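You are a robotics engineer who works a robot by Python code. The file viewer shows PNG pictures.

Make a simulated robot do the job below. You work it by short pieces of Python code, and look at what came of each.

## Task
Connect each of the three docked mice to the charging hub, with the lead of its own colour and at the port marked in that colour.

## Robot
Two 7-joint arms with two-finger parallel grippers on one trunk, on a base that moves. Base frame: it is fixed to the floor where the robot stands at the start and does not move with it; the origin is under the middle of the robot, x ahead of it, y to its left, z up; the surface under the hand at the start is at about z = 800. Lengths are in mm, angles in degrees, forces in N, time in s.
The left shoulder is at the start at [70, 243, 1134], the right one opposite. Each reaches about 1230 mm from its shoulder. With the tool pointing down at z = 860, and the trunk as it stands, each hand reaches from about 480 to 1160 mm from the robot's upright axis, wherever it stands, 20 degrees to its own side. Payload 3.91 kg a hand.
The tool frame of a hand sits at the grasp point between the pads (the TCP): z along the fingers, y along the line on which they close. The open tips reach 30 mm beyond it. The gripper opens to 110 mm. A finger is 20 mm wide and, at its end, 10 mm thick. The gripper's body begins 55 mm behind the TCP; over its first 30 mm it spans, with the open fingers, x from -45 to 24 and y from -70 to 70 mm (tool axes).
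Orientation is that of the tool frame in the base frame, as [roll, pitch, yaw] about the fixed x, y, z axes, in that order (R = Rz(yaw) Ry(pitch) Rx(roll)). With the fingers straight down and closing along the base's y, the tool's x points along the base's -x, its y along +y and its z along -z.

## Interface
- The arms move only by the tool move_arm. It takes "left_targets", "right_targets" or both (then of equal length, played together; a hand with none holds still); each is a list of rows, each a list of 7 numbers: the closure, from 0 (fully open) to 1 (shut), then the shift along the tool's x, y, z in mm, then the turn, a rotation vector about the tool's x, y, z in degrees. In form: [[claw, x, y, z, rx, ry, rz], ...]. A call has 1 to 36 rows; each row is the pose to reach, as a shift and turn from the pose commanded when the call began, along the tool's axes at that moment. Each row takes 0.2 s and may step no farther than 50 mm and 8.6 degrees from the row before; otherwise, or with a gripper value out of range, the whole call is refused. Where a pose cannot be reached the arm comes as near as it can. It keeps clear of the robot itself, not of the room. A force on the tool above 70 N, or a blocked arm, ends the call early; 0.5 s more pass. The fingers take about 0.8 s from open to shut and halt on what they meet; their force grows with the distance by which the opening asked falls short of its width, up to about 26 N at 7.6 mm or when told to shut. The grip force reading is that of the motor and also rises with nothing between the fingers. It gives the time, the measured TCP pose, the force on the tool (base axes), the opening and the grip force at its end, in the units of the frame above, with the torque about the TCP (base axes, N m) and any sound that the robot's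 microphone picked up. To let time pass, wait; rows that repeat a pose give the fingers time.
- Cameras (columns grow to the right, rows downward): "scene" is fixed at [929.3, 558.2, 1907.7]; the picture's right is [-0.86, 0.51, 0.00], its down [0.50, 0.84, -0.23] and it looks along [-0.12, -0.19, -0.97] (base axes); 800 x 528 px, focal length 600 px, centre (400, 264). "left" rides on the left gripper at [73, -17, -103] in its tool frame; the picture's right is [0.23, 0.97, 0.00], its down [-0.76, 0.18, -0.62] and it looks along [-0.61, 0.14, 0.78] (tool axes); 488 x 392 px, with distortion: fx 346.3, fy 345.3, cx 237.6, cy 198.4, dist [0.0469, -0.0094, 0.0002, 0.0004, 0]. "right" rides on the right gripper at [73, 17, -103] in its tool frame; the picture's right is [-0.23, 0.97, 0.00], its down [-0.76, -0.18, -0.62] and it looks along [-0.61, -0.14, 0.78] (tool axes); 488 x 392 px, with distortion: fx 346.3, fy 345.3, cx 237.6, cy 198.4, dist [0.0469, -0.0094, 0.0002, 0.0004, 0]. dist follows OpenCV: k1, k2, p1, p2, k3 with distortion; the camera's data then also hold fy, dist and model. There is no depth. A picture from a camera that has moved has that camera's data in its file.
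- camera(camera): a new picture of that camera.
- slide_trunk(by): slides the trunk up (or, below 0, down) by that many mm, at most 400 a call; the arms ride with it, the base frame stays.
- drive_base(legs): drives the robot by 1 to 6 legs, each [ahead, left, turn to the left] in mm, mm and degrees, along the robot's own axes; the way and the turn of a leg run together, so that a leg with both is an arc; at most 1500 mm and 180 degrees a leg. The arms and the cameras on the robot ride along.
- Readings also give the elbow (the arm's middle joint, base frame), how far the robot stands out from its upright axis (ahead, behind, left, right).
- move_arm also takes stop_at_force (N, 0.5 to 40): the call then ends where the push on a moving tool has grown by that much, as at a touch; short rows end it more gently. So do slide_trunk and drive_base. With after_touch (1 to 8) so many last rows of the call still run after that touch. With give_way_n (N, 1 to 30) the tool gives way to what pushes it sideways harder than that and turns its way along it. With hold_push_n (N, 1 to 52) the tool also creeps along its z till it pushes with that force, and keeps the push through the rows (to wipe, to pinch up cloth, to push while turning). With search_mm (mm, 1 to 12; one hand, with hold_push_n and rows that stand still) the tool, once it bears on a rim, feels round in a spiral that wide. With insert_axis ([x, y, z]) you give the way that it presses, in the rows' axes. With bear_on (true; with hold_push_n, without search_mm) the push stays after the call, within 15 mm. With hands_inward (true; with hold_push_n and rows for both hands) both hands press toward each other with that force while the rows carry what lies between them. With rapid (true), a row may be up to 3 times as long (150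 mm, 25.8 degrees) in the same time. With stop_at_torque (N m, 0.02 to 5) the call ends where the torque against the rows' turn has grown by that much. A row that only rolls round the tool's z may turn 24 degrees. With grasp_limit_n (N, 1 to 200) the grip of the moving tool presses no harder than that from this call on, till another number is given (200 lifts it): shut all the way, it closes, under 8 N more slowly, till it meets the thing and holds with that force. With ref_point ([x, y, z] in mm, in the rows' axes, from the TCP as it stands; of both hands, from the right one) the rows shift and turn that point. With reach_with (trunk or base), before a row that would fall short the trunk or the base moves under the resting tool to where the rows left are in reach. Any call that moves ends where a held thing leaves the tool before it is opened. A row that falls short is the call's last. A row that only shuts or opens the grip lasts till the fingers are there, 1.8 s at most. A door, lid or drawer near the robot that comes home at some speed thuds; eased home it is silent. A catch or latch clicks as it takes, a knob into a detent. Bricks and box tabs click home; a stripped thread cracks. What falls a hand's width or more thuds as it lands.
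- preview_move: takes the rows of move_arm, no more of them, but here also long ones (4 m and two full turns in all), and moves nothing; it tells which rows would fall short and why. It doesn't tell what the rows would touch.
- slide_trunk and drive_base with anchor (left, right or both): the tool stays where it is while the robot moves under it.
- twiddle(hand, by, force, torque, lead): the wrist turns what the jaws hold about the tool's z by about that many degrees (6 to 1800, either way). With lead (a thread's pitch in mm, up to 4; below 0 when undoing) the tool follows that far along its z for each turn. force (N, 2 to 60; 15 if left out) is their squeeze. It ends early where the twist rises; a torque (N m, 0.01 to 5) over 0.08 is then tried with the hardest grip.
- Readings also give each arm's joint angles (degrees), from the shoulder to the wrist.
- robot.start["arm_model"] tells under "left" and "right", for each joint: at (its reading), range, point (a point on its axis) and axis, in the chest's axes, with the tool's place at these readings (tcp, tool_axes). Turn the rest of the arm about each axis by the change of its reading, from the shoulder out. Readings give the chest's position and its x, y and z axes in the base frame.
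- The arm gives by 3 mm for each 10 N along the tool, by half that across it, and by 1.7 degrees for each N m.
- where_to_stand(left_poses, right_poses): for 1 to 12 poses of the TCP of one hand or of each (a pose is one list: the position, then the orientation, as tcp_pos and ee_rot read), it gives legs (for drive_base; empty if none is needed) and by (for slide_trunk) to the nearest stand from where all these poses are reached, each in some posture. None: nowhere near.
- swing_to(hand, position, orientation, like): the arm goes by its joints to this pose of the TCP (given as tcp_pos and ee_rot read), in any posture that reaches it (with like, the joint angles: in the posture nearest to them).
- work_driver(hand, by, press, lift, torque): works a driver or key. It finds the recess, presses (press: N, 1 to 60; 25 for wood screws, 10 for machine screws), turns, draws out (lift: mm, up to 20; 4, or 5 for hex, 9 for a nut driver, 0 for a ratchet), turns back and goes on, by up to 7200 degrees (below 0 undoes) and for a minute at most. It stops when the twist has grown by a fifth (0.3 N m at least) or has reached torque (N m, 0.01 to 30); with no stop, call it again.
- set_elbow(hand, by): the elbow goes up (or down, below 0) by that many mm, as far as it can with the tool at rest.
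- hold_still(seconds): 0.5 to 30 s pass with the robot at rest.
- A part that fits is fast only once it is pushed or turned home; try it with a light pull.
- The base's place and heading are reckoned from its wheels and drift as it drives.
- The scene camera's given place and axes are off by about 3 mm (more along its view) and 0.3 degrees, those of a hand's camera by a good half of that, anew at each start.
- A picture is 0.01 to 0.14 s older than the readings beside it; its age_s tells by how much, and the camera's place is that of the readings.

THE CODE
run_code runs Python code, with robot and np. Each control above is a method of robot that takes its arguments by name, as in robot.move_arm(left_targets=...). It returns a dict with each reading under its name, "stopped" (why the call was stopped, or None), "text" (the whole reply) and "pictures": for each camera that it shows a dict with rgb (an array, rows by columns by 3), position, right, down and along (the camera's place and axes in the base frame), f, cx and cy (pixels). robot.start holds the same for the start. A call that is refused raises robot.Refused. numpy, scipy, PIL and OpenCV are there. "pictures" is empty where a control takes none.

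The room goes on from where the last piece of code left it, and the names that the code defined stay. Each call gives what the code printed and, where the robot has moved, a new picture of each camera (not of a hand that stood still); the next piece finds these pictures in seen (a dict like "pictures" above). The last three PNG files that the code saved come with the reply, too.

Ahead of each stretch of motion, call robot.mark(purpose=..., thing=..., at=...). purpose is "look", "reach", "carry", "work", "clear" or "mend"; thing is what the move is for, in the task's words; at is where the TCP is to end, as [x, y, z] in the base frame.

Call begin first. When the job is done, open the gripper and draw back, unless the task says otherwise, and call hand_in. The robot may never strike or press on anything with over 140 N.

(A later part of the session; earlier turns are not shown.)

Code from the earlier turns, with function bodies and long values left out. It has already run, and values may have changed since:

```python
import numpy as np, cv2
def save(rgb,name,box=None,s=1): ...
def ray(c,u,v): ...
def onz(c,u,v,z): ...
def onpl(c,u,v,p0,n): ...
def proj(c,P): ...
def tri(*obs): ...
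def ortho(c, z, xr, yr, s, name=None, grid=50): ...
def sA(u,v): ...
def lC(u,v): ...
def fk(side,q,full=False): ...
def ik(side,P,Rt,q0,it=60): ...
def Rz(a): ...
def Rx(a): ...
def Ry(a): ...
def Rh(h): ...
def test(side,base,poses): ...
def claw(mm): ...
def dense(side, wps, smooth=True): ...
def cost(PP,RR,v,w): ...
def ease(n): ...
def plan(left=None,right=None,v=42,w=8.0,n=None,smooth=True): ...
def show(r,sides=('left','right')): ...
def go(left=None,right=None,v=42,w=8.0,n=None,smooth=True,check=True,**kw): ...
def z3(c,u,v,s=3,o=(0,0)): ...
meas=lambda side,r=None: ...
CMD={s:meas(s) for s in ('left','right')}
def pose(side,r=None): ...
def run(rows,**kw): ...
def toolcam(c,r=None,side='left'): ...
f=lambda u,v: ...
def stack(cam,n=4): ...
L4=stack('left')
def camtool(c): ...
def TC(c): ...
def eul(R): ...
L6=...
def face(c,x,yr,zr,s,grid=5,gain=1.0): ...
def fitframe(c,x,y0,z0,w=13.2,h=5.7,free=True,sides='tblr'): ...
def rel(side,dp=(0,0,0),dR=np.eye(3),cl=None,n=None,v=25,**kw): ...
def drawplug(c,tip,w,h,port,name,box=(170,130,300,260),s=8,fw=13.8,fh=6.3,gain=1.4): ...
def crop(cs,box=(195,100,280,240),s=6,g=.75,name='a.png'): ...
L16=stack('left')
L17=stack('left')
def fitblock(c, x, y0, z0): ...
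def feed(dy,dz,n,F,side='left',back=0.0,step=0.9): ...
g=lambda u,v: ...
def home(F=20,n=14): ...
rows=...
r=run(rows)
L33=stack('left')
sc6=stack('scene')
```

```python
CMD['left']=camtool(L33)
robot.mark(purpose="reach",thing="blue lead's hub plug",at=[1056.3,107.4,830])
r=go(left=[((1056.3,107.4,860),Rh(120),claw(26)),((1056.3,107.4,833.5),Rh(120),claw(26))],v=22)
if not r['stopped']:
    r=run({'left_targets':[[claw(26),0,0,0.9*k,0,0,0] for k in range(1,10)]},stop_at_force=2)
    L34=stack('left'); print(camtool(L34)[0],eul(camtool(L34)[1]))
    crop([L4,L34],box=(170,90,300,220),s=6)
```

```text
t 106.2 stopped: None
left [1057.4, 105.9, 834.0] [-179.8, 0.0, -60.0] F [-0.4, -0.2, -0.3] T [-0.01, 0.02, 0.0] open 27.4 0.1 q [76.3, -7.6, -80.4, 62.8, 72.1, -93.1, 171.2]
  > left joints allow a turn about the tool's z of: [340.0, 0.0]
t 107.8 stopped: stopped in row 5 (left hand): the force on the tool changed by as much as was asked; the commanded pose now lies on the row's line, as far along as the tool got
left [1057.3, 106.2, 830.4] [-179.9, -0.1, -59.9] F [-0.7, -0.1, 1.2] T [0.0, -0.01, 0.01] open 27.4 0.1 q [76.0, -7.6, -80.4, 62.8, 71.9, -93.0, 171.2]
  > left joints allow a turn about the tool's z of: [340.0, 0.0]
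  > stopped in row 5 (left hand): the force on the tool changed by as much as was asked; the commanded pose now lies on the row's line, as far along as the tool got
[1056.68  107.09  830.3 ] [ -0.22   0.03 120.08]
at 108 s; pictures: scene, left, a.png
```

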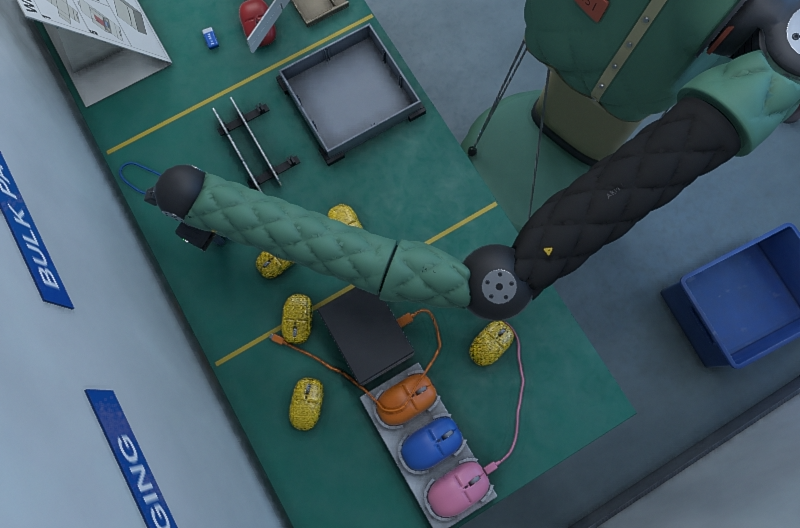

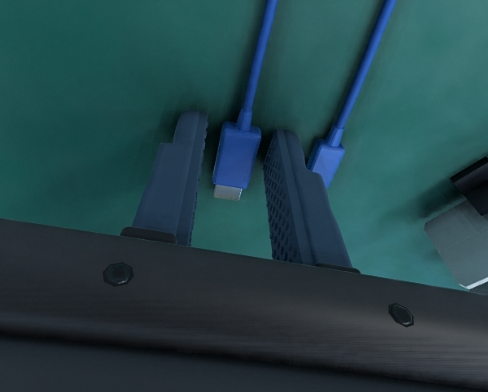

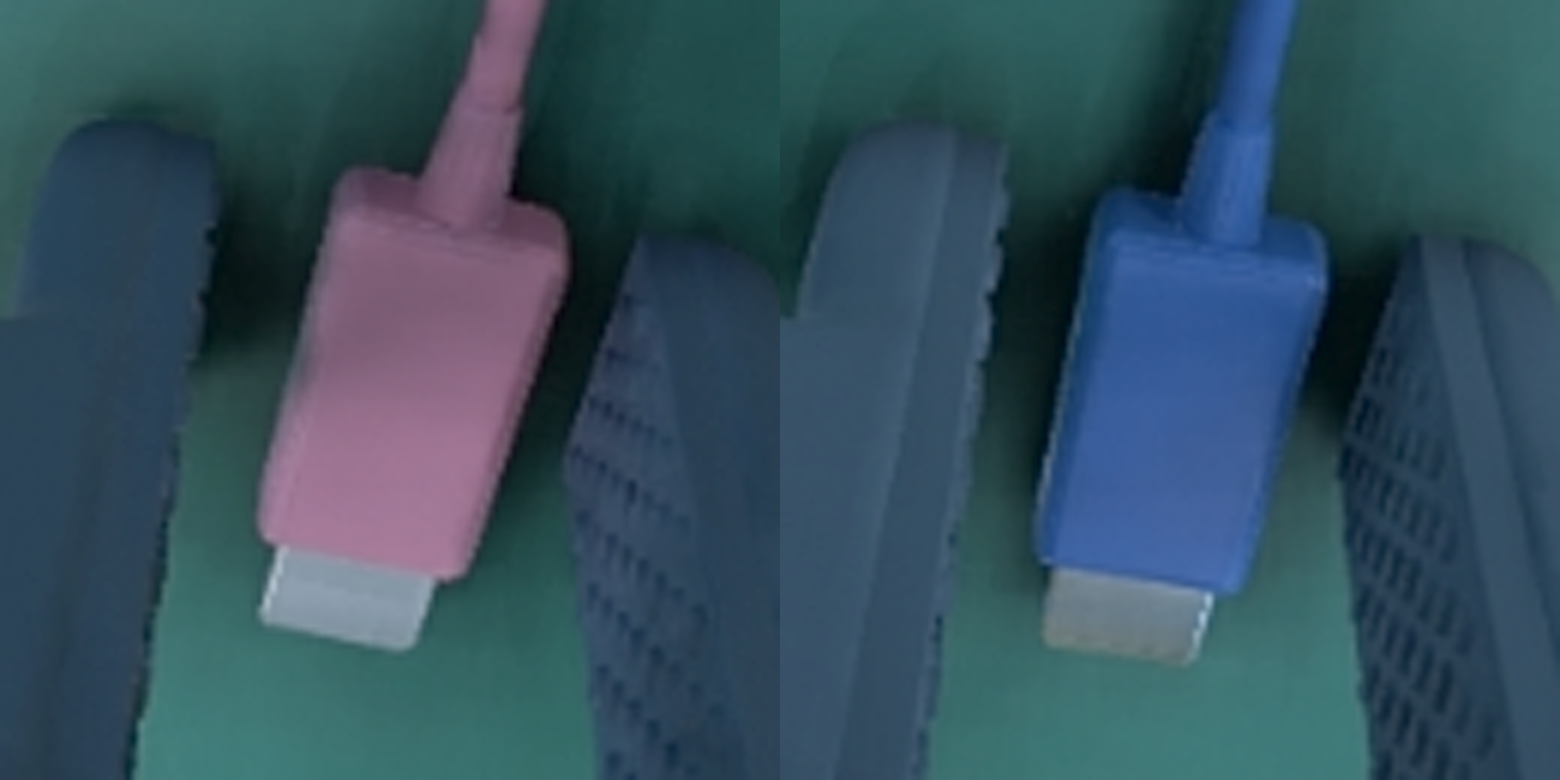

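```python
r=run({'left_targets':[[1.0,0,0,-0.3,0,0,0]]})
L35=stack('left')
if 11<r['left_opening']<18:
    CMD['left']=camtool(L35)
    rows=plan(left=[((1050,120,895),Rh(116),1),((960,250,950),Rh(95),1),((842,375,945),Rh(58),1),((820,436,915),Rh(20),1),((820,452,880),Rh(0),1)],v=32,w=7)
    pv=robot.preview_move(**rows)['text'];print(len(rows['left_targets']),pv)
    if 'every row' in pv:
        robot.mark(purpose="carry",thing="blue lead's hub plug",at=[820,452,880])
        r=run(rows)
        L36=stack('left'); print(camtool(L36)[0],eul(camtool(L36)[1]))
        crop([L6,L35,L36],box=(195,100,280,250)); sc7=stack('scene')
        for x in (863.5,865,866.5): print(x,fitframe(L36,x,463,838.5-(x-865)*1.2).round(2))
```

```text
t 108.5 stopped: None
left [1057.8, 106.0, 830.5] [-179.9, 0.0, -59.9] F [-0.1, 0.7, 0.8] T [-0.03, 0.02, 0.0] open 14.6 26.0 q [76.0, -7.7, -80.4, 62.6, 71.9, -93.0, 171.1]
  > left joints allow a turn about the tool's z of: [340.0, 0.0]
23 every row is in reach
t 113.6 stopped: None
left [818.3, 450.2, 878.7] [-179.8, 0.2, -179.9] F [-1.5, 0.1, -0.1] T [-0.01, -0.02, 0.0] open 14.7 26.0 q [78.1, 38.5, -82.4, 113.6, 81.2, -93.3, 56.7]
  > left joints allow a turn about the tool's z of: [230.0, -120.0]
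[818.72 450.21 878.48] [-0.25 -0.27 -0.1 ]
863.5 [462.45 841.29  13.66   6.33]
865 [462.79 839.51  13.79   6.4 ]
866.5 [463.22 837.7   14.12   6.5 ]
at 114 s; pictures: scene, left, a.png
```

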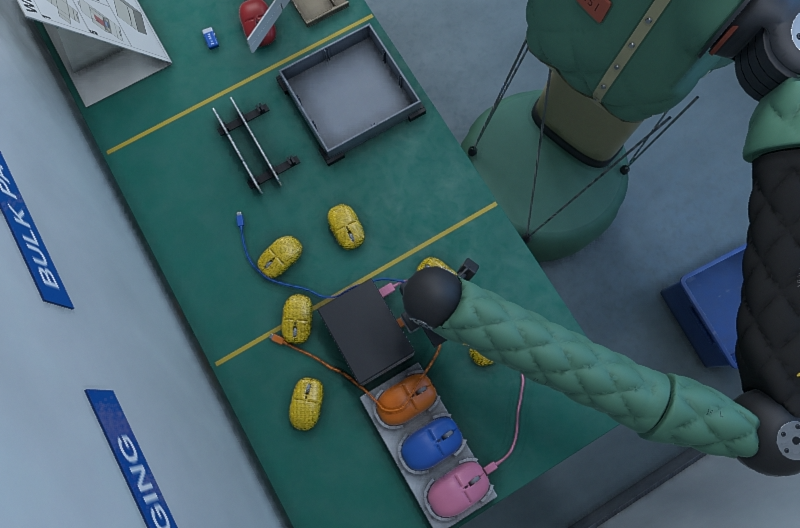

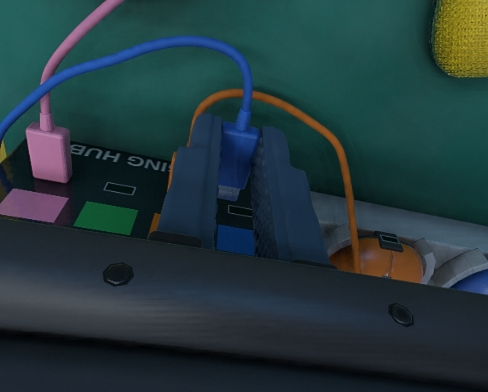

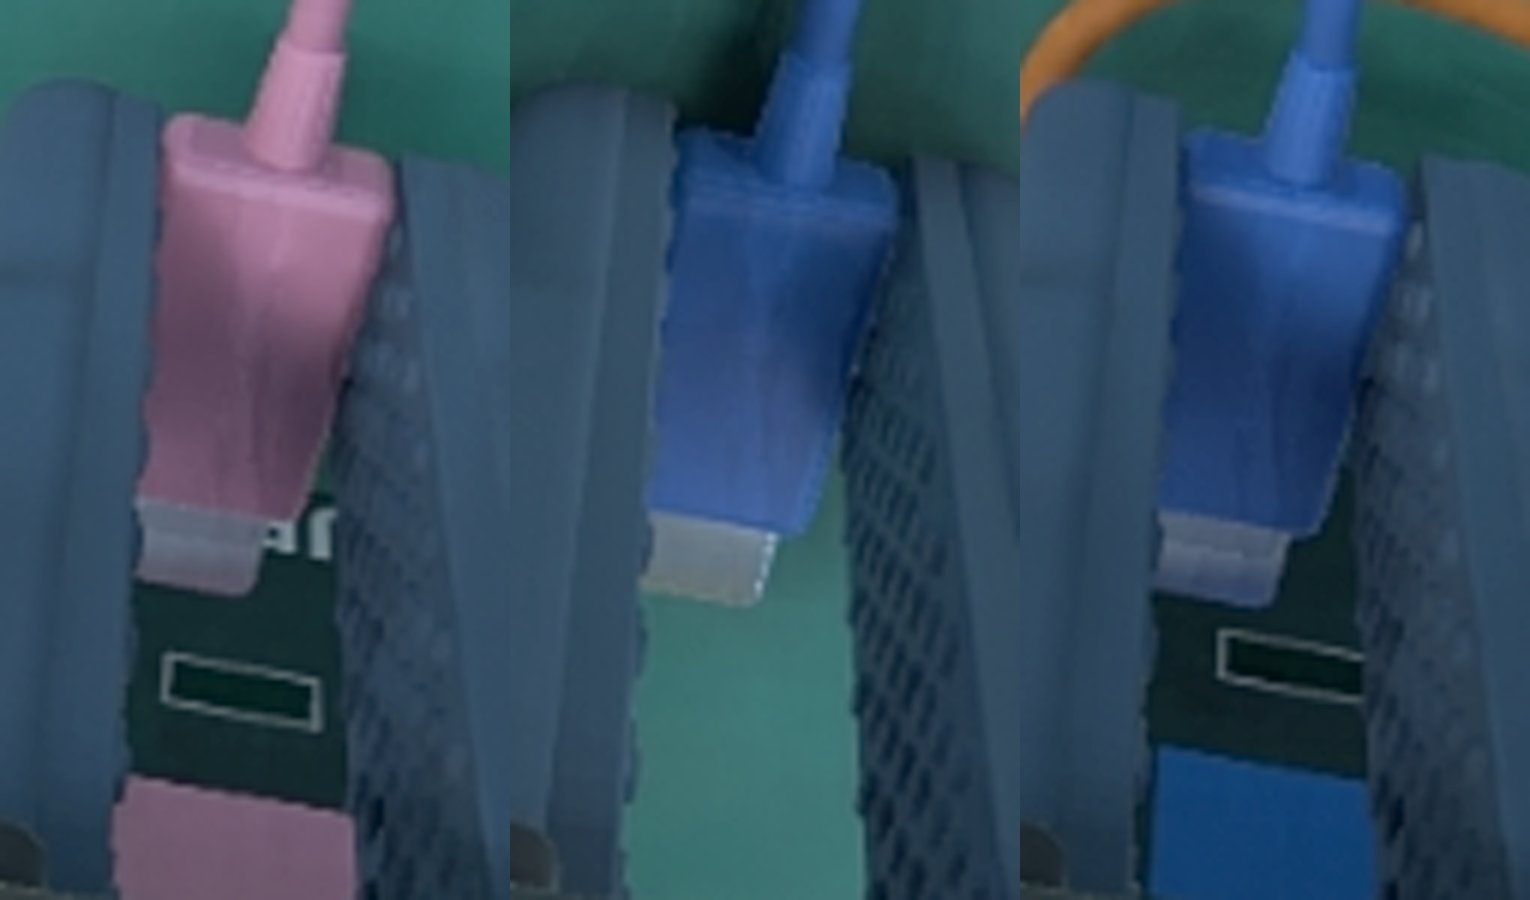

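```python
g=lambda u,v: z3(TC(L36),u-1020,v,6,(195,100))
print(onz(*g(1274,611),24.05),onz(*g(1321,537),22.3))
def hubfit(c,ys,side0):
    out=[]
    for x in (864,867):
        a=fitframe(c,x,ys[0],838.5-(x-865)*1.25,w=14*(1+(x-865.3)/120),h=6.45,free=False,sides=side0[0]); b=fitframe(c,x,ys[1],838.5-(x-865)*1.25,w=14*(1+(x-865.3)/120),h=6.45,free=False,sides=side0[1])
        out.append([x,a[0],a[1],b[0],b[1]])
    o=np.array(out); pit=o[:,1]-o[:,3]; t=(round((ys[0]-ys[1])/32)*32-pit[0])/(pit[1]-pit[0])
    return o[0]+t*(o[1]-o[0])
hf=hubfit(L36,(463,399),('tbr','tblr')); print(hf)
tip=np.array([-28.4,0.3,26.3]); port=hf[:3].copy()
if abs(port[0]-865.3)>2: port=np.array([865.5,462.9,838.9])
CMD['left']=camtool(L36)
R=Rh(0); tgt=port-[2.3,0,0.8]-R@tip
robot.mark(purpose="carry",thing="blue lead's hub plug",at=tgt.tolist())
r=go(left=[(tgt,R,1)],v=10)
L37=stack('left'); p,R=camtool(L37); print(p,eul(R),'tip',p+R@tip)
hf=hubfit(L37,(463,399),('tbl','tblr')); print(hf)
drawplug(L37,tip,12,4.5,hf[:3],'a.png',box=(190,160,270,230),s=10,fw=14,fh=6.45)
```

```text
[-28.29   6.78  24.05] [-18.99   8.3   22.3 ]
[864.14 462.67 840.56 398.67 839.92]
t 114.8 stopped: None
left [833.1, 464.4, 865.3] [179.9, -0.3, -179.9] F [0.3, 0.5, -0.7] T [0.0, 0.04, 0.03] open 14.7 25.9 q [77.5, 38.4, -82.7, 111.0, 80.7, -92.9, 54.4]
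  > left joints allow a turn about the tool's z of: [220.0, -120.0]
[833.54 464.24 865.41] [0.01 0.31 0.02] tip [861.79 464.55 838.96]
[864.45 464.28 840.57 400.28 840.01]
at 115 s; pictures: scene, left, a.png
```

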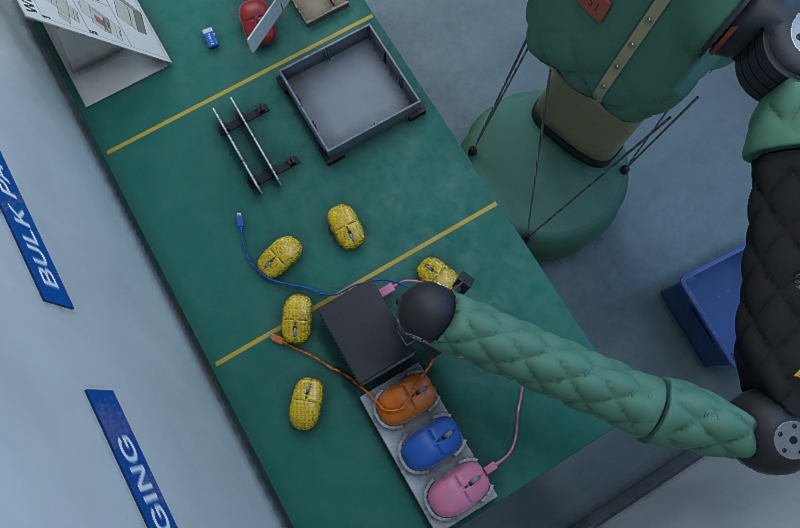

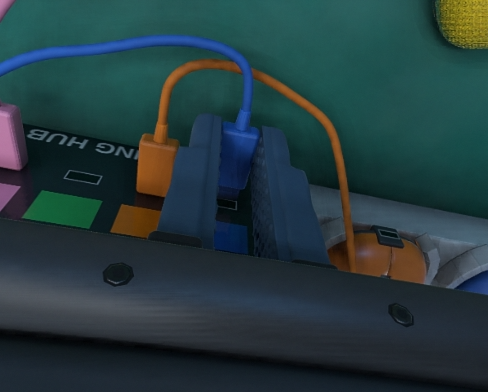

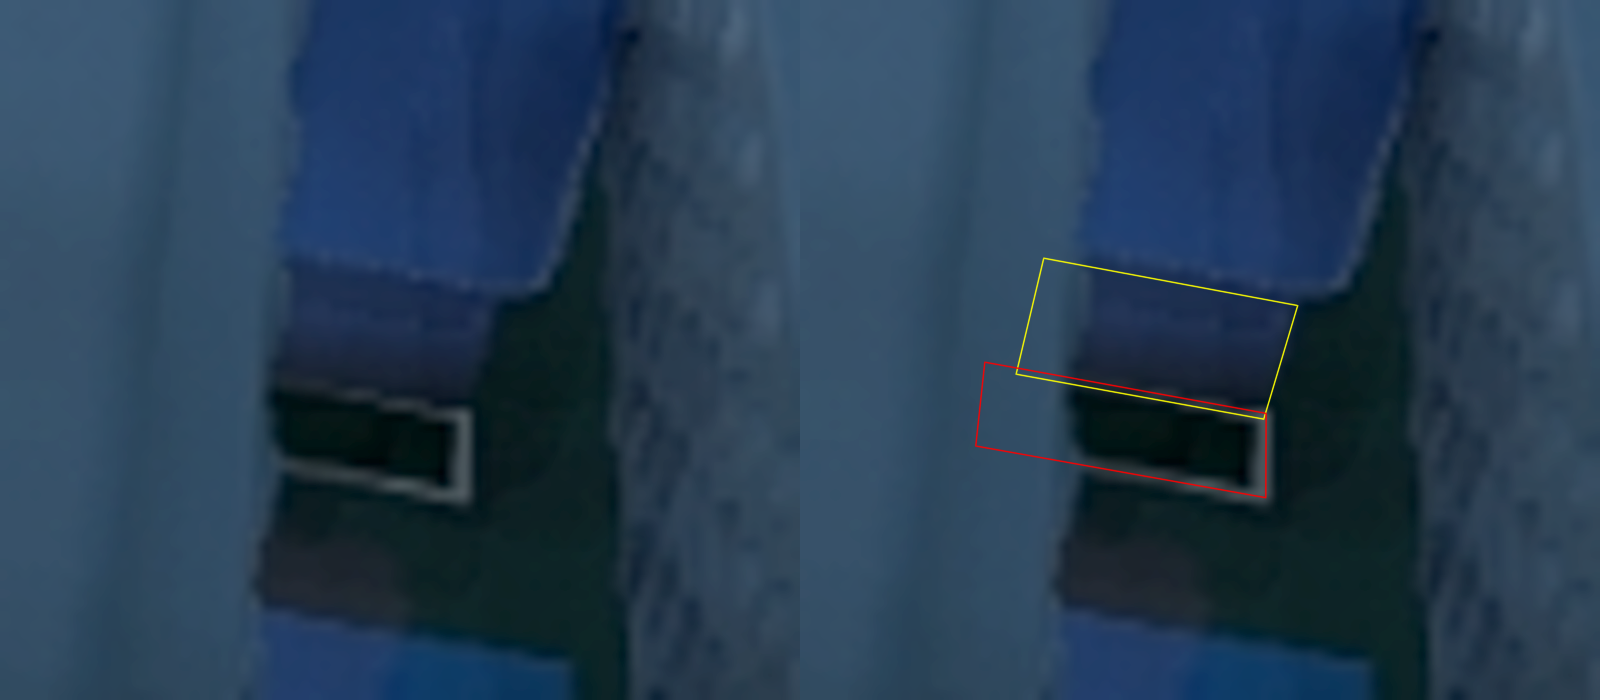

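```python
robot.mark(purpose="work",thing="blue lead's plug into the blue hub port",at=[846.5,464,865.3])
r=feed(0.4,0.3,15,9)
L38=stack('left'); p,R=camtool(L38); print(p,eul(R),'tip',p+R@tip)
drawplug(L38,tip,12,4.5,None,'a.png',box=(190,160,270,230),s=10)
```

```text
t 117.4 stopped: stopped in row 11 (left hand): the force on the tool changed by as much as was asked; the commanded pose now lies on the row's line, as far along as the tool got
left [837.9, 463.0, 866.0] [179.9, -0.5, -180.0] F [-3.3, 0.7, 0.2] T [-0.02, 0.07, 0.0] open 14.7 26.2 q [77.6, 38.0, -82.6, 110.2, 80.8, -93.1, 53.9]
  > left joints allow a turn about the tool's z of: [220.0, -120.0]
  > stopped in row 11 (left hand): the force on the tool changed by as much as was asked; the commanded pose now lies on the row's line, as far along as the tool got
[838.94 463.96 865.9 ] [ 0.16  0.59 -0.02] tip [867.07 464.32 839.32]
at 117 s; pictures: scene, left, a.png
```

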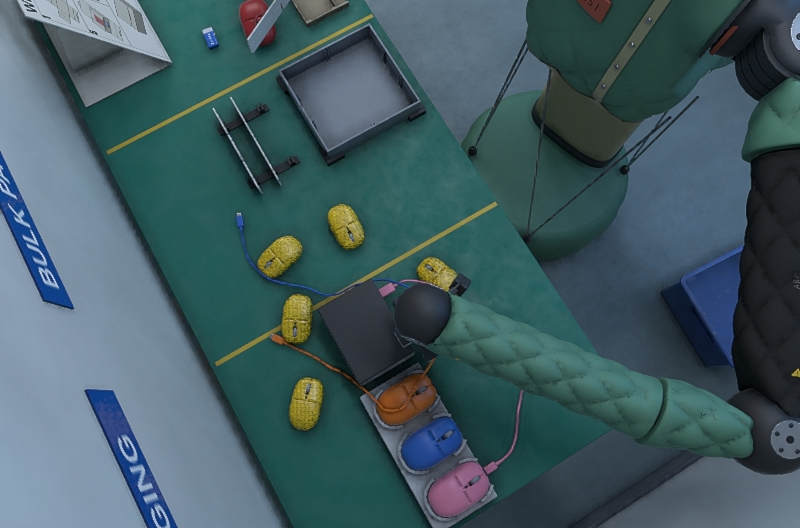

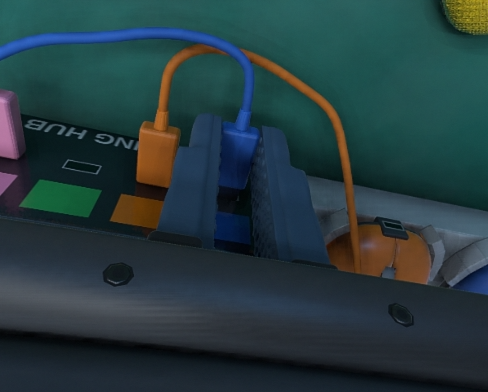

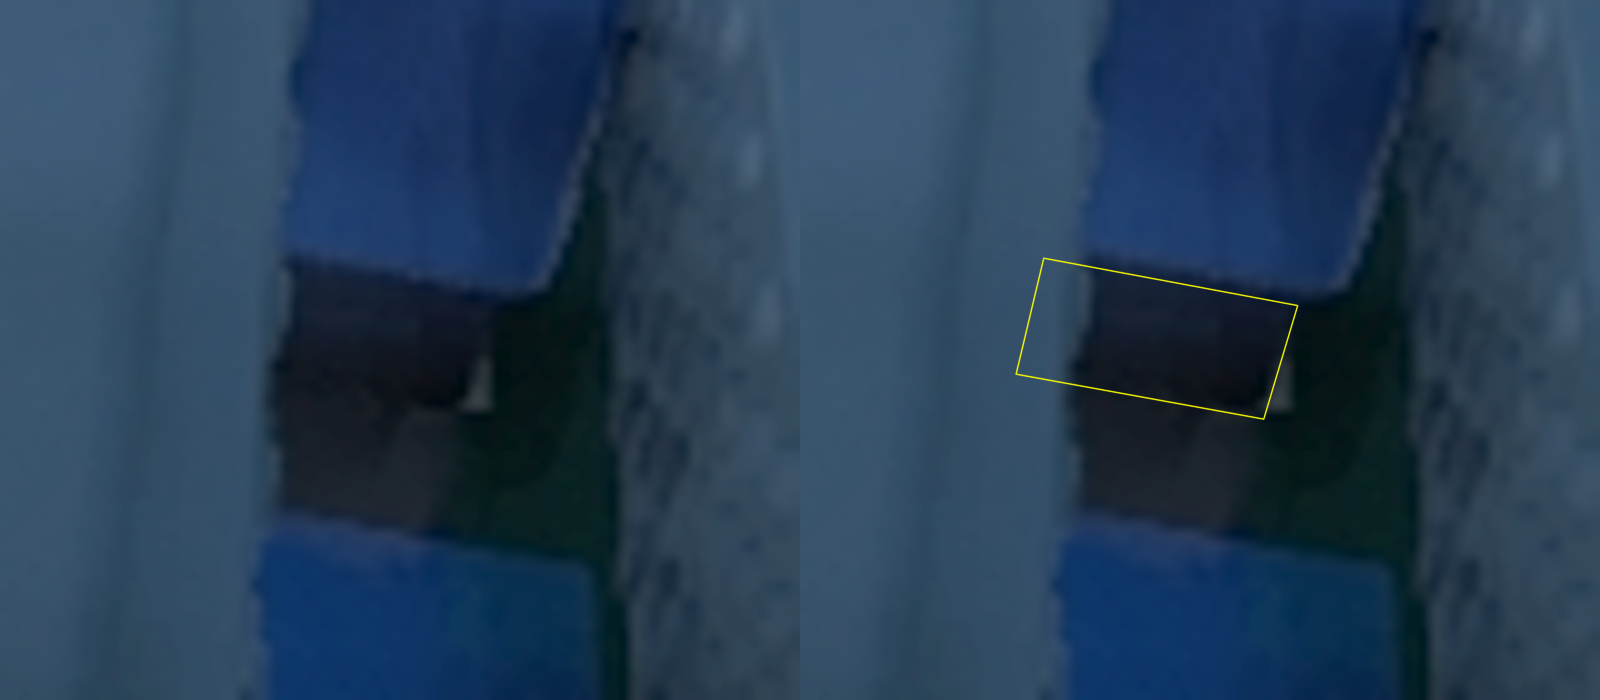

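```python
rows=[[1,1.0,0,1.5,0,0,0],[1,1.0,0,1.5,0,0,0]]+[[1,1.0-k,0,1.5,0,0,0] for k in range(1,13)]
r=run({'left_targets':rows},stop_at_force=10)
L39=stack('left'); p,R=camtool(L39); print(p,eul(R),'tip',p+R@tip)
drawplug(L39,tip,12,4.5,None,'a.png',box=(190,160,270,230),s=10)
```

```text
t 120.3 stopped: stopped in row 12 (left hand): the force on the tool changed by as much as was asked; the commanded pose now lies on the row's line, as far along as the tool got
left [844.2, 463.7, 864.0] [-179.8, -0.4, -179.9] F [4.1, 1.4, -1.9] T [0.03, -0.04, 0.09] open 14.6 25.4 q [77.5, 37.6, -82.5, 109.4, 80.7, -93.0, 53.6]
  > left joints allow a turn about the tool's z of: [220.0, -120.0]
  > stopped in row 12 (left hand): the force on the tool changed by as much as was asked; the commanded pose now lies on the row's line, as far along as the tool got
[844.83 463.52 862.7 ] [-0.04  0.47  0.07] tip [873.01 463.84 836.17]
at 120 s; pictures: scene, left, a.png
```

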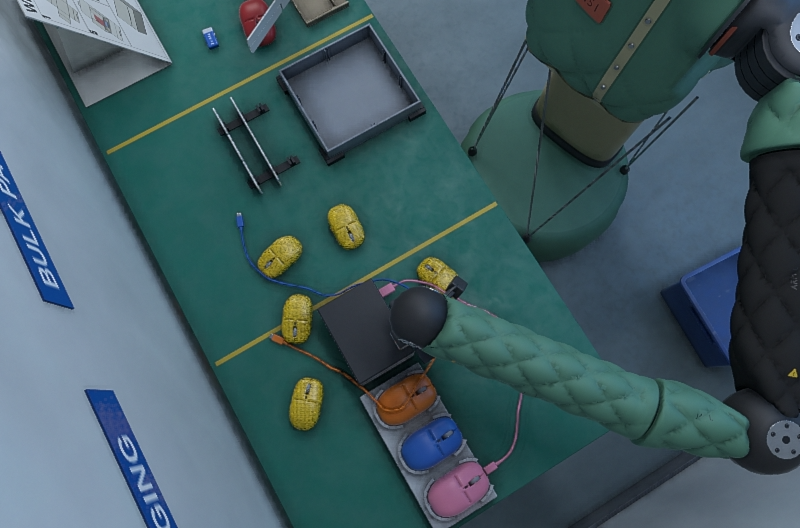

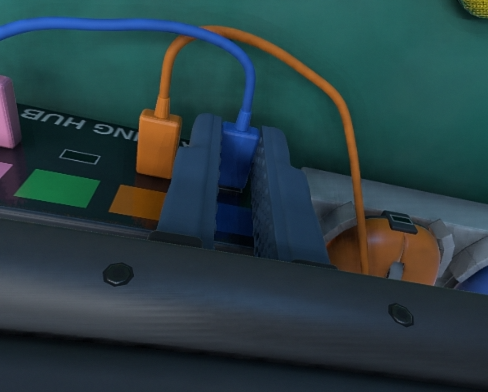

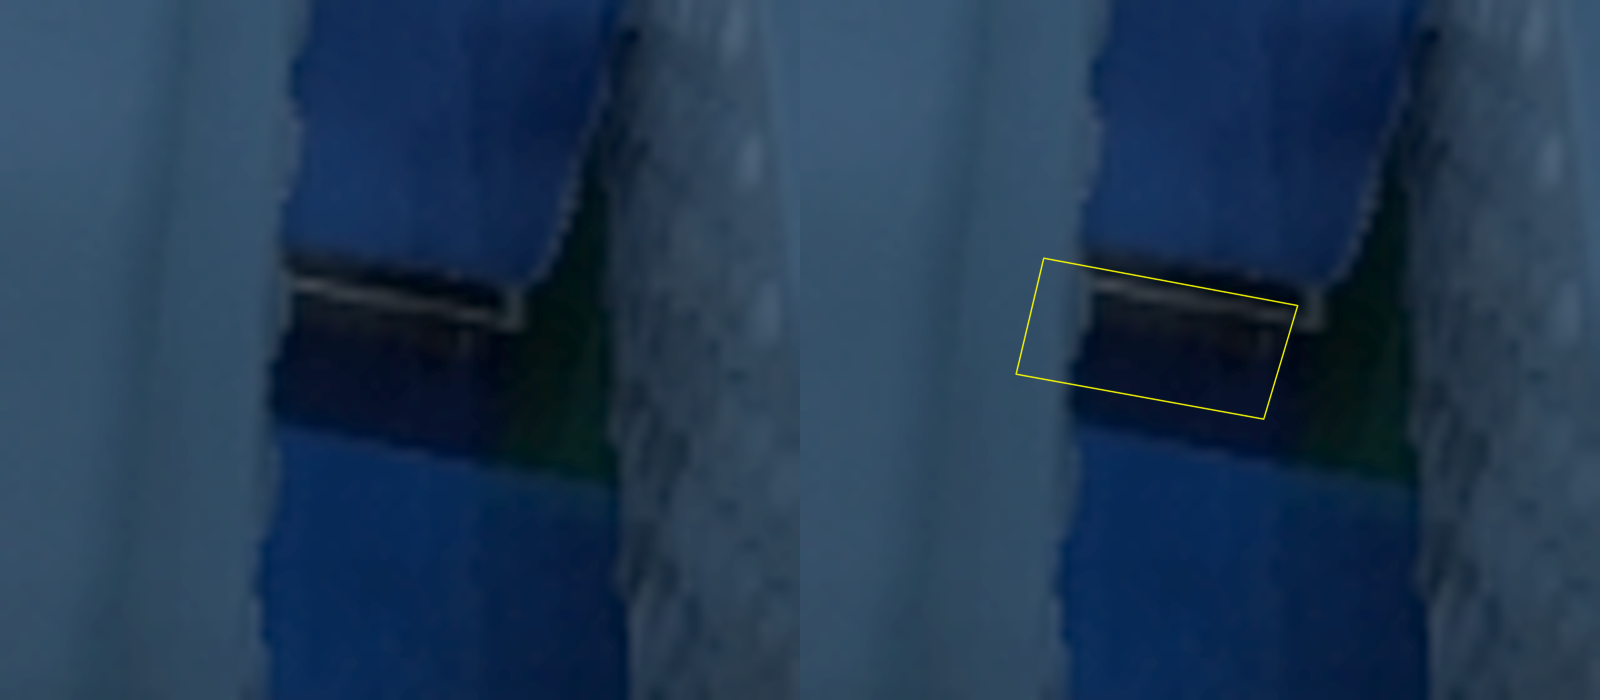

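```python
def home(F=20,n=14,extra=1.6):
    r=run({'left_targets':[[1,-0.8*k,0,0,0,0,0] for k in range(1,n+1)]},stop_at_force=F)
    a=stack('left'); print(camtool(a)[0])
    if 'snap' in r['text']:
        d=max(0,-r['left_contact_force'][0])/4.5+extra
        r=run({'left_targets':[[1,x*d,0,0,0,0,0] for x in (.35,.7,1,1,1)]})
    b=stack('left'); crop([a,b],box=(120,90,300,240),s=4.4); return r,b
r,L40=home(22)
```

```text
t 123.6 stopped: stopped in row 14 (left hand): the force on the tool changed by as much as was asked; the commanded pose now lies on the row's line, as far along as the tool got
left [845.7, 463.4, 863.6] [179.5, -1.0, -179.9] F [-3.6, 0.5, -2.4] T [0.05, 0.12, 0.02] open 14.6 26.0 q [77.6, 37.1, -82.6, 108.6, 80.8, -93.8, 53.3]
  > left joints allow a turn about the tool's z of: [220.0, -120.0]
  > heard: snap
  > stopped in row 14 (left hand): the force on the tool changed by as much as was asked; the commanded pose now lies on the row's line, as far along as the tool got
[848.39 463.89 863.93]
t 124.6 stopped: None
left [845.3, 463.6, 863.3] [179.9, -0.2, -179.9] F [4.6, 1.4, -5.1] T [0.0, -0.05, -0.01] open 14.6 25.5 q [77.4, 37.5, -82.4, 109.2, 80.3, -93.1, 53.4]
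  > left_mean force: [4.08, 1.02, -4.52]
  > right_mean force: [0.23, -0.36, -0.23]
  > left joints allow a turn about the tool's z of: [220.0, -120.0]
at 125 s; pictures: scene, a.png
```

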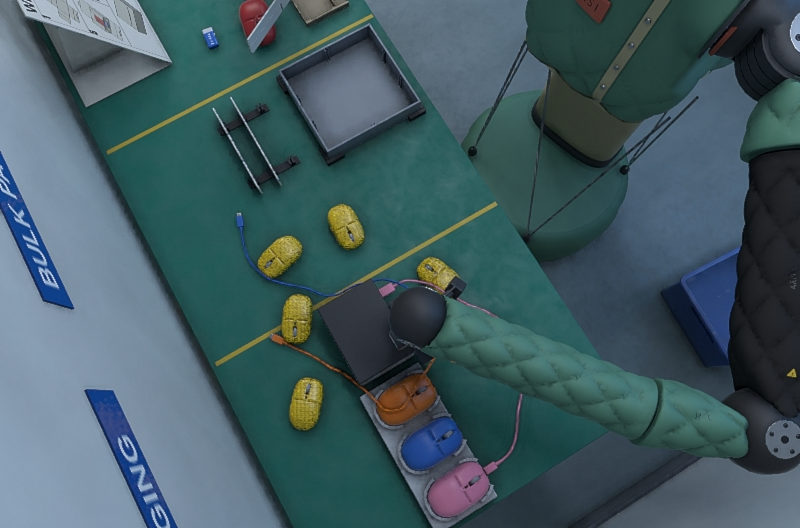

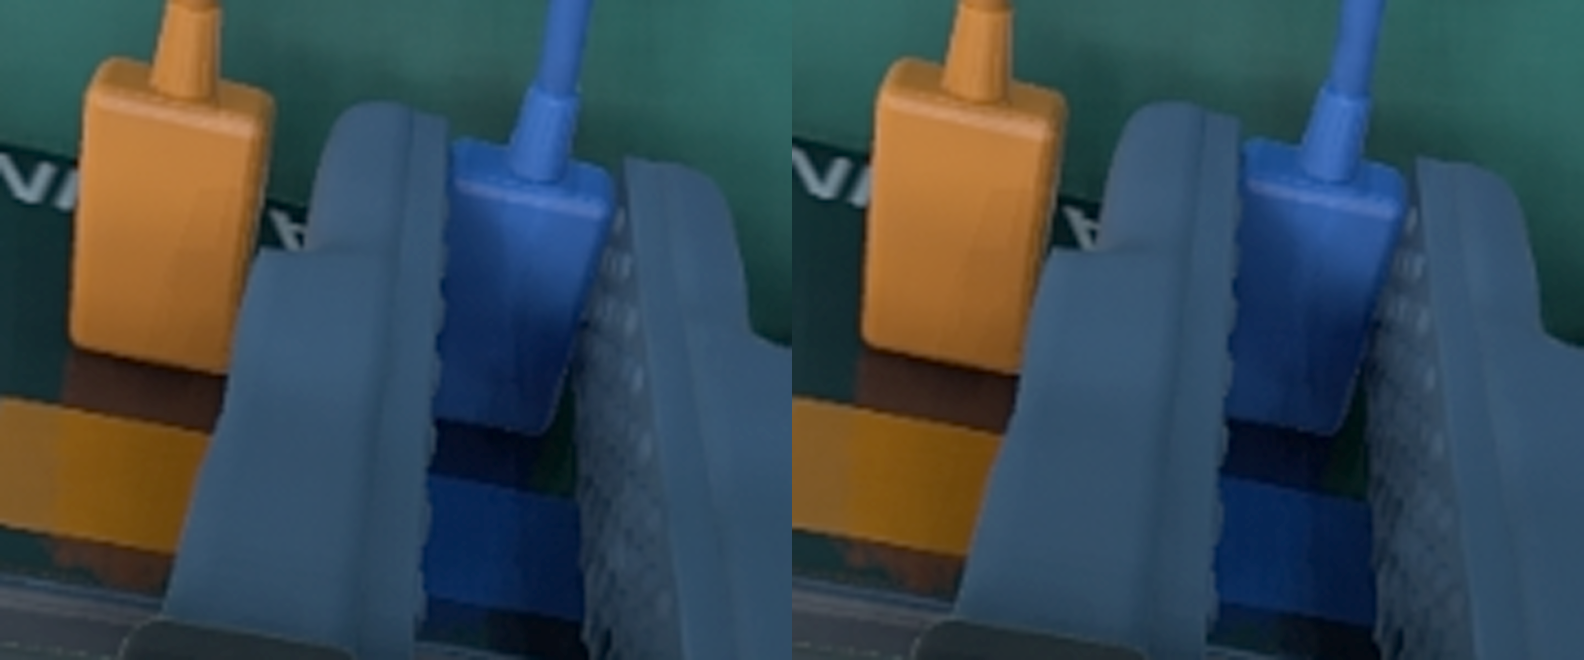

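```python
sc8=stack('scene'); ortho(sc8,805,(985,1065),(45,135),8,'b.png',grid=10)
a=onz(sc8,238.6,212.5,805);b=onz(sc8,240.8,226,805); h=np.degrees(np.arctan2(*(a-b)[1::-1])); print(a,b,h)
P=b+(a-b)*0.27+[1,-5.5,0]
robot.mark(purpose="clear",thing="blue lead's hub plug",at=[842,463,905])
r=run({'left_targets':[[claw(20),-0.8,0,0.6,0,0,0]]})
L41=stack('left'); CMD['left']=camtool(L41)
rows=plan(left=[((843,463,905),Rh(0),claw(20)),((868,410,965),Rh(-22),claw(24)),((975,170,950),Rh(-88),claw(24)),((P[0],P[1],888),Rh(h),claw(24))],v=45)
pv=robot.preview_move(**rows)['text'];print(pv)
if 'every row' in pv:
    robot.mark(purpose="reach",thing="blue lead's mouse plug",at=[P[0],P[1],888])
    r=run(rows)
    L42=stack('left'); ortho(L42,806.5,(985,1065),(45,135),9,'a.png',grid=10)
```

```text
[1014.38   92.79  805.  ] [1023.17  119.05  805.  ] -108.50377744141683
t 126.2 stopped: None
left [845.8, 464.8, 864.4] [179.9, -0.3, 180.0] F [0.4, 0.0, 0.1] T [-0.05, -0.04, -0.01] open 19.9 0.0 q [77.4, 37.4, -82.3, 109.1, 80.4, -93.2, 53.3]
  > left joints allow a turn about the tool's z of: [220.0, -120.0]
every row is in reach
t 130.0 stopped: None
left [1022.8, 106.4, 889.0] [-179.9, 0.3, 71.9] F [-0.6, 0.5, 0.1] T [0.01, -0.01, 0.04] open 23.9 0.1 q [84.2, -4.2, -86.6, 70.7, 83.2, -91.2, -50.9]
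  > left joints allow a turn about the tool's z of: [120.0, -230.0]
at 130 s; pictures: scene, left, b.png, a.png
```

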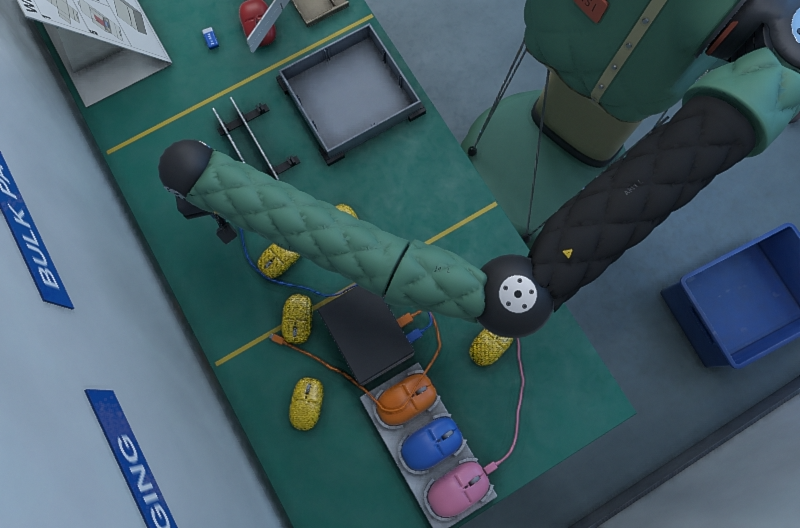

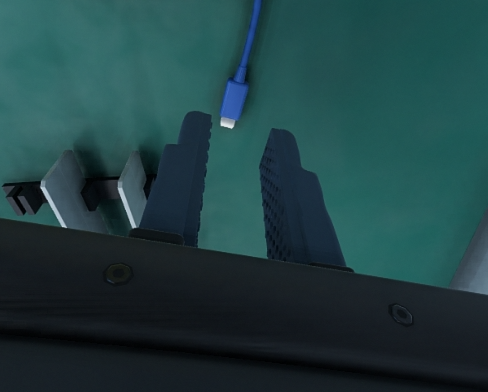

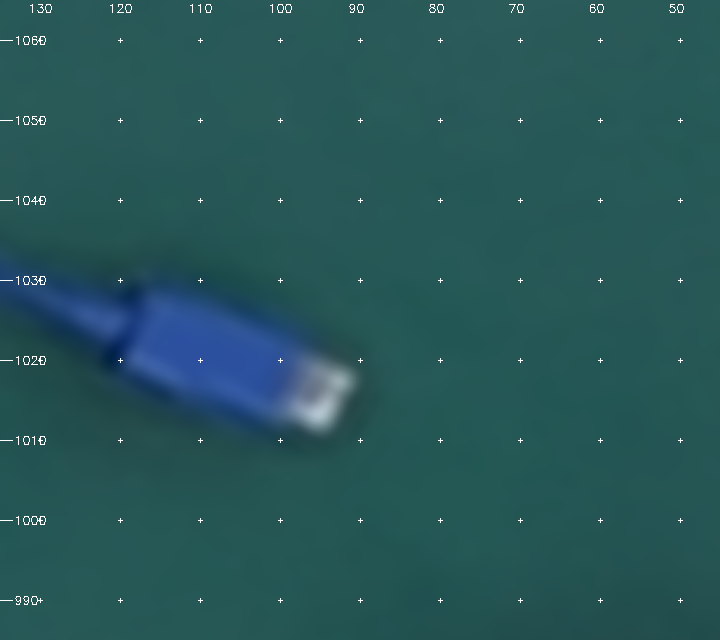

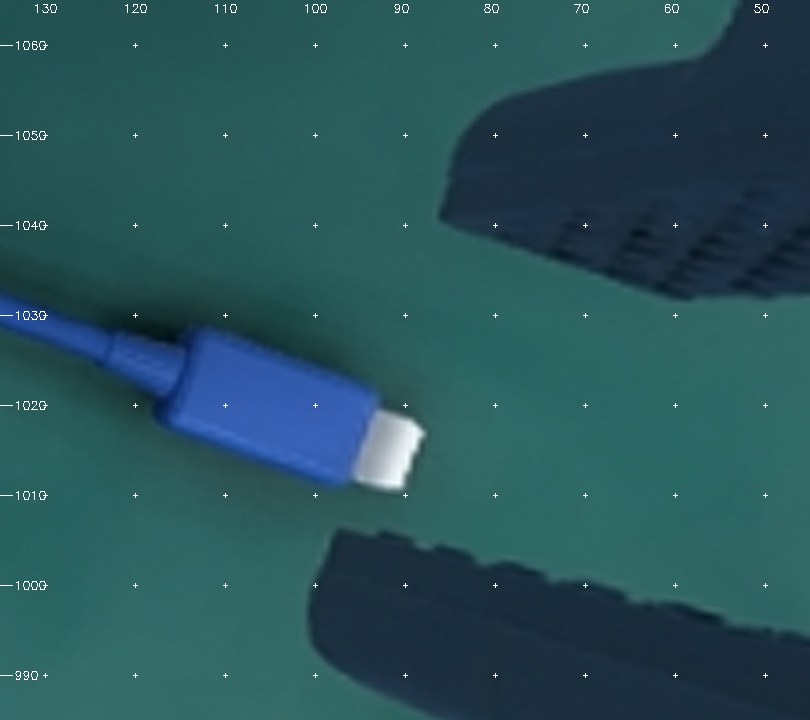

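```python
CMD['left']=camtool(L42)
robot.mark(purpose="reach",thing="blue lead's mouse plug",at=[1020.4,107.2,830])
r=go(left=[((1020.4,107.2,858),Rh(-110.2),claw(24)),((1020.4,107.2,833.5),Rh(-110.2),claw(24))],v=22)
if not r['stopped']:
    r=run({'left_targets':[[claw(24),0,0,0.9*k,0,0,0] for k in range(1,10)]},stop_at_force=2)
    L43=stack('left'); print(camtool(L43)[0],eul(camtool(L43)[1]))
    crop([L16,L43],box=(170,90,300,220),s=6)
```

```text
t 131.3 stopped: None
left [1021.4, 106.7, 834.9] [-180.0, -0.1, 70.1] F [-0.4, -0.4, 0.6] T [0.02, 0.04, -0.03] open 23.9 0.1 q [80.9, -4.3, -88.3, 70.1, 80.3, -88.7, -53.0]
  > left joints allow a turn about the tool's z of: [110.0, -230.0]
t 133.2 stopped: stopped in row 7 (left hand): the force on the tool changed by as much as was asked; the commanded pose now lies on the row's line, as far along as the tool got
left [1021.5, 107.1, 829.1] [-180.0, 0.0, 70.1] F [-0.5, 0.4, -0.6] T [0.01, -0.01, 0.01] open 23.9 0.0 q [80.7, -4.3, -88.4, 70.1, 80.1, -88.5, -53.1]
  > left joints allow a turn about the tool's z of: [110.0, -230.0]
  > stopped in row 7 (left hand): the force on the tool changed by as much as was asked; the commanded pose now lies on the row's line, as far along as the tool got
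[1021.55  108.16  830.14] [   0.02   -0.02 -109.89]
at 133 s; pictures: scene, left, a.png
```

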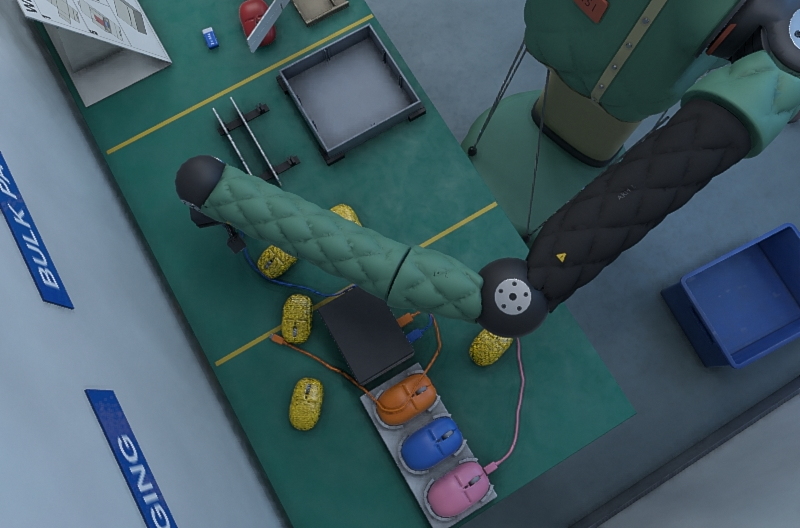

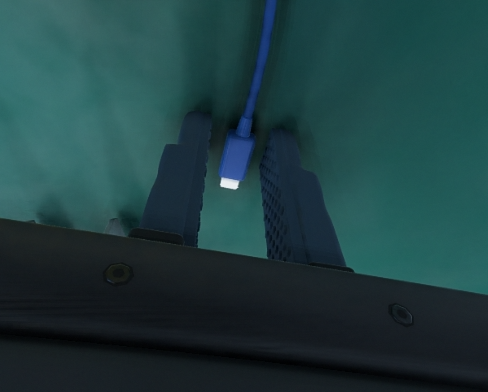

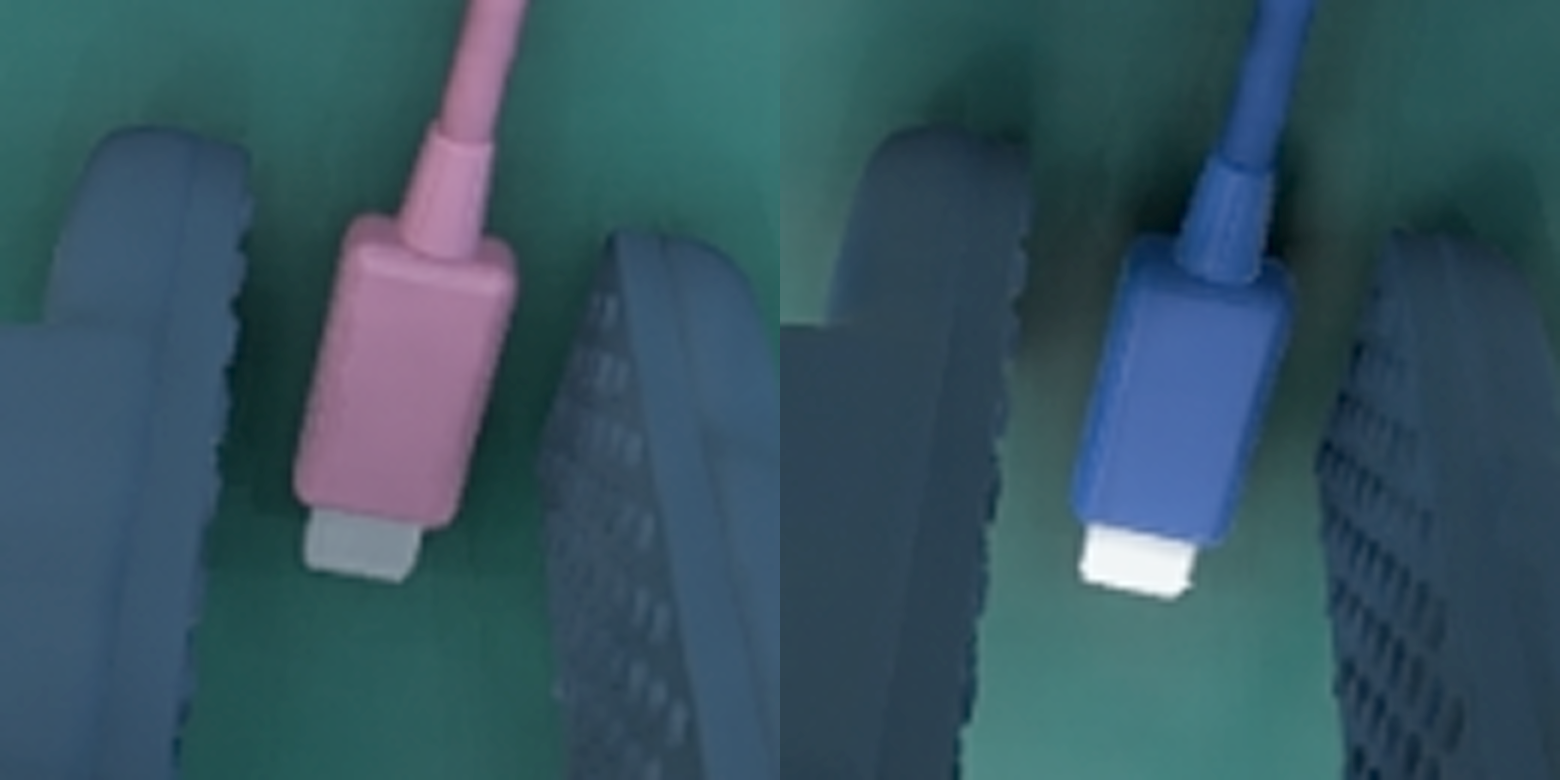

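```python
r=run({'left_targets':[[1.0,0,0,-0.3,0,0,0]]})
L44=stack('left')
if 8<r['left_opening']<14:
    CMD['left']=camtool(L44)
    rows=plan(left=[((1018,125,895),Rh(-106),1),((975,290,1060),Rh(-70),1),((935,540,1135),Rh(-25),1),((905,775,1125),Rh(5),1)],v=40,w=7.5)
    pv=robot.preview_move(**rows)['text'];print(len(rows['left_targets']),pv)
    if 'every row' in pv:
        robot.mark(purpose="carry",thing="blue lead's mouse plug",at=[905,775,1125])
        r=run(rows)
        L45=stack('left'); sc9=stack('scene'); ortho(sc9,835,(720,920),(330,660),4.5,'b.png',grid=10)
        crop([L17,L44,L45],box=(195,100,280,250))
```

```text
t 133.8 stopped: None
left [1021.9, 107.0, 829.3] [-180.0, -0.1, 70.1] F [0.3, 0.0, -0.3] T [0.04, -0.01, -0.03] open 10.9 26.4 q [80.7, -4.4, -88.4, 69.9, 80.2, -88.6, -53.2]
  > left joints allow a turn about the tool's z of: [110.0, -230.0]
22 every row is in reach
t 138.6 stopped: None
left [905.8, 774.1, 1125.1] [-180.0, 0.3, -175.2] F [1.0, -0.2, -0.3] T [0.01, 0.02, 0.05] open 10.8 26.4 q [100.2, 48.7, -84.8, 84.8, 95.5, -102.8, 24.4]
  > left joints allow a turn about the tool's z of: [190.0, -150.0]
at 139 s; pictures: scene, left, b.png, a.png
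```

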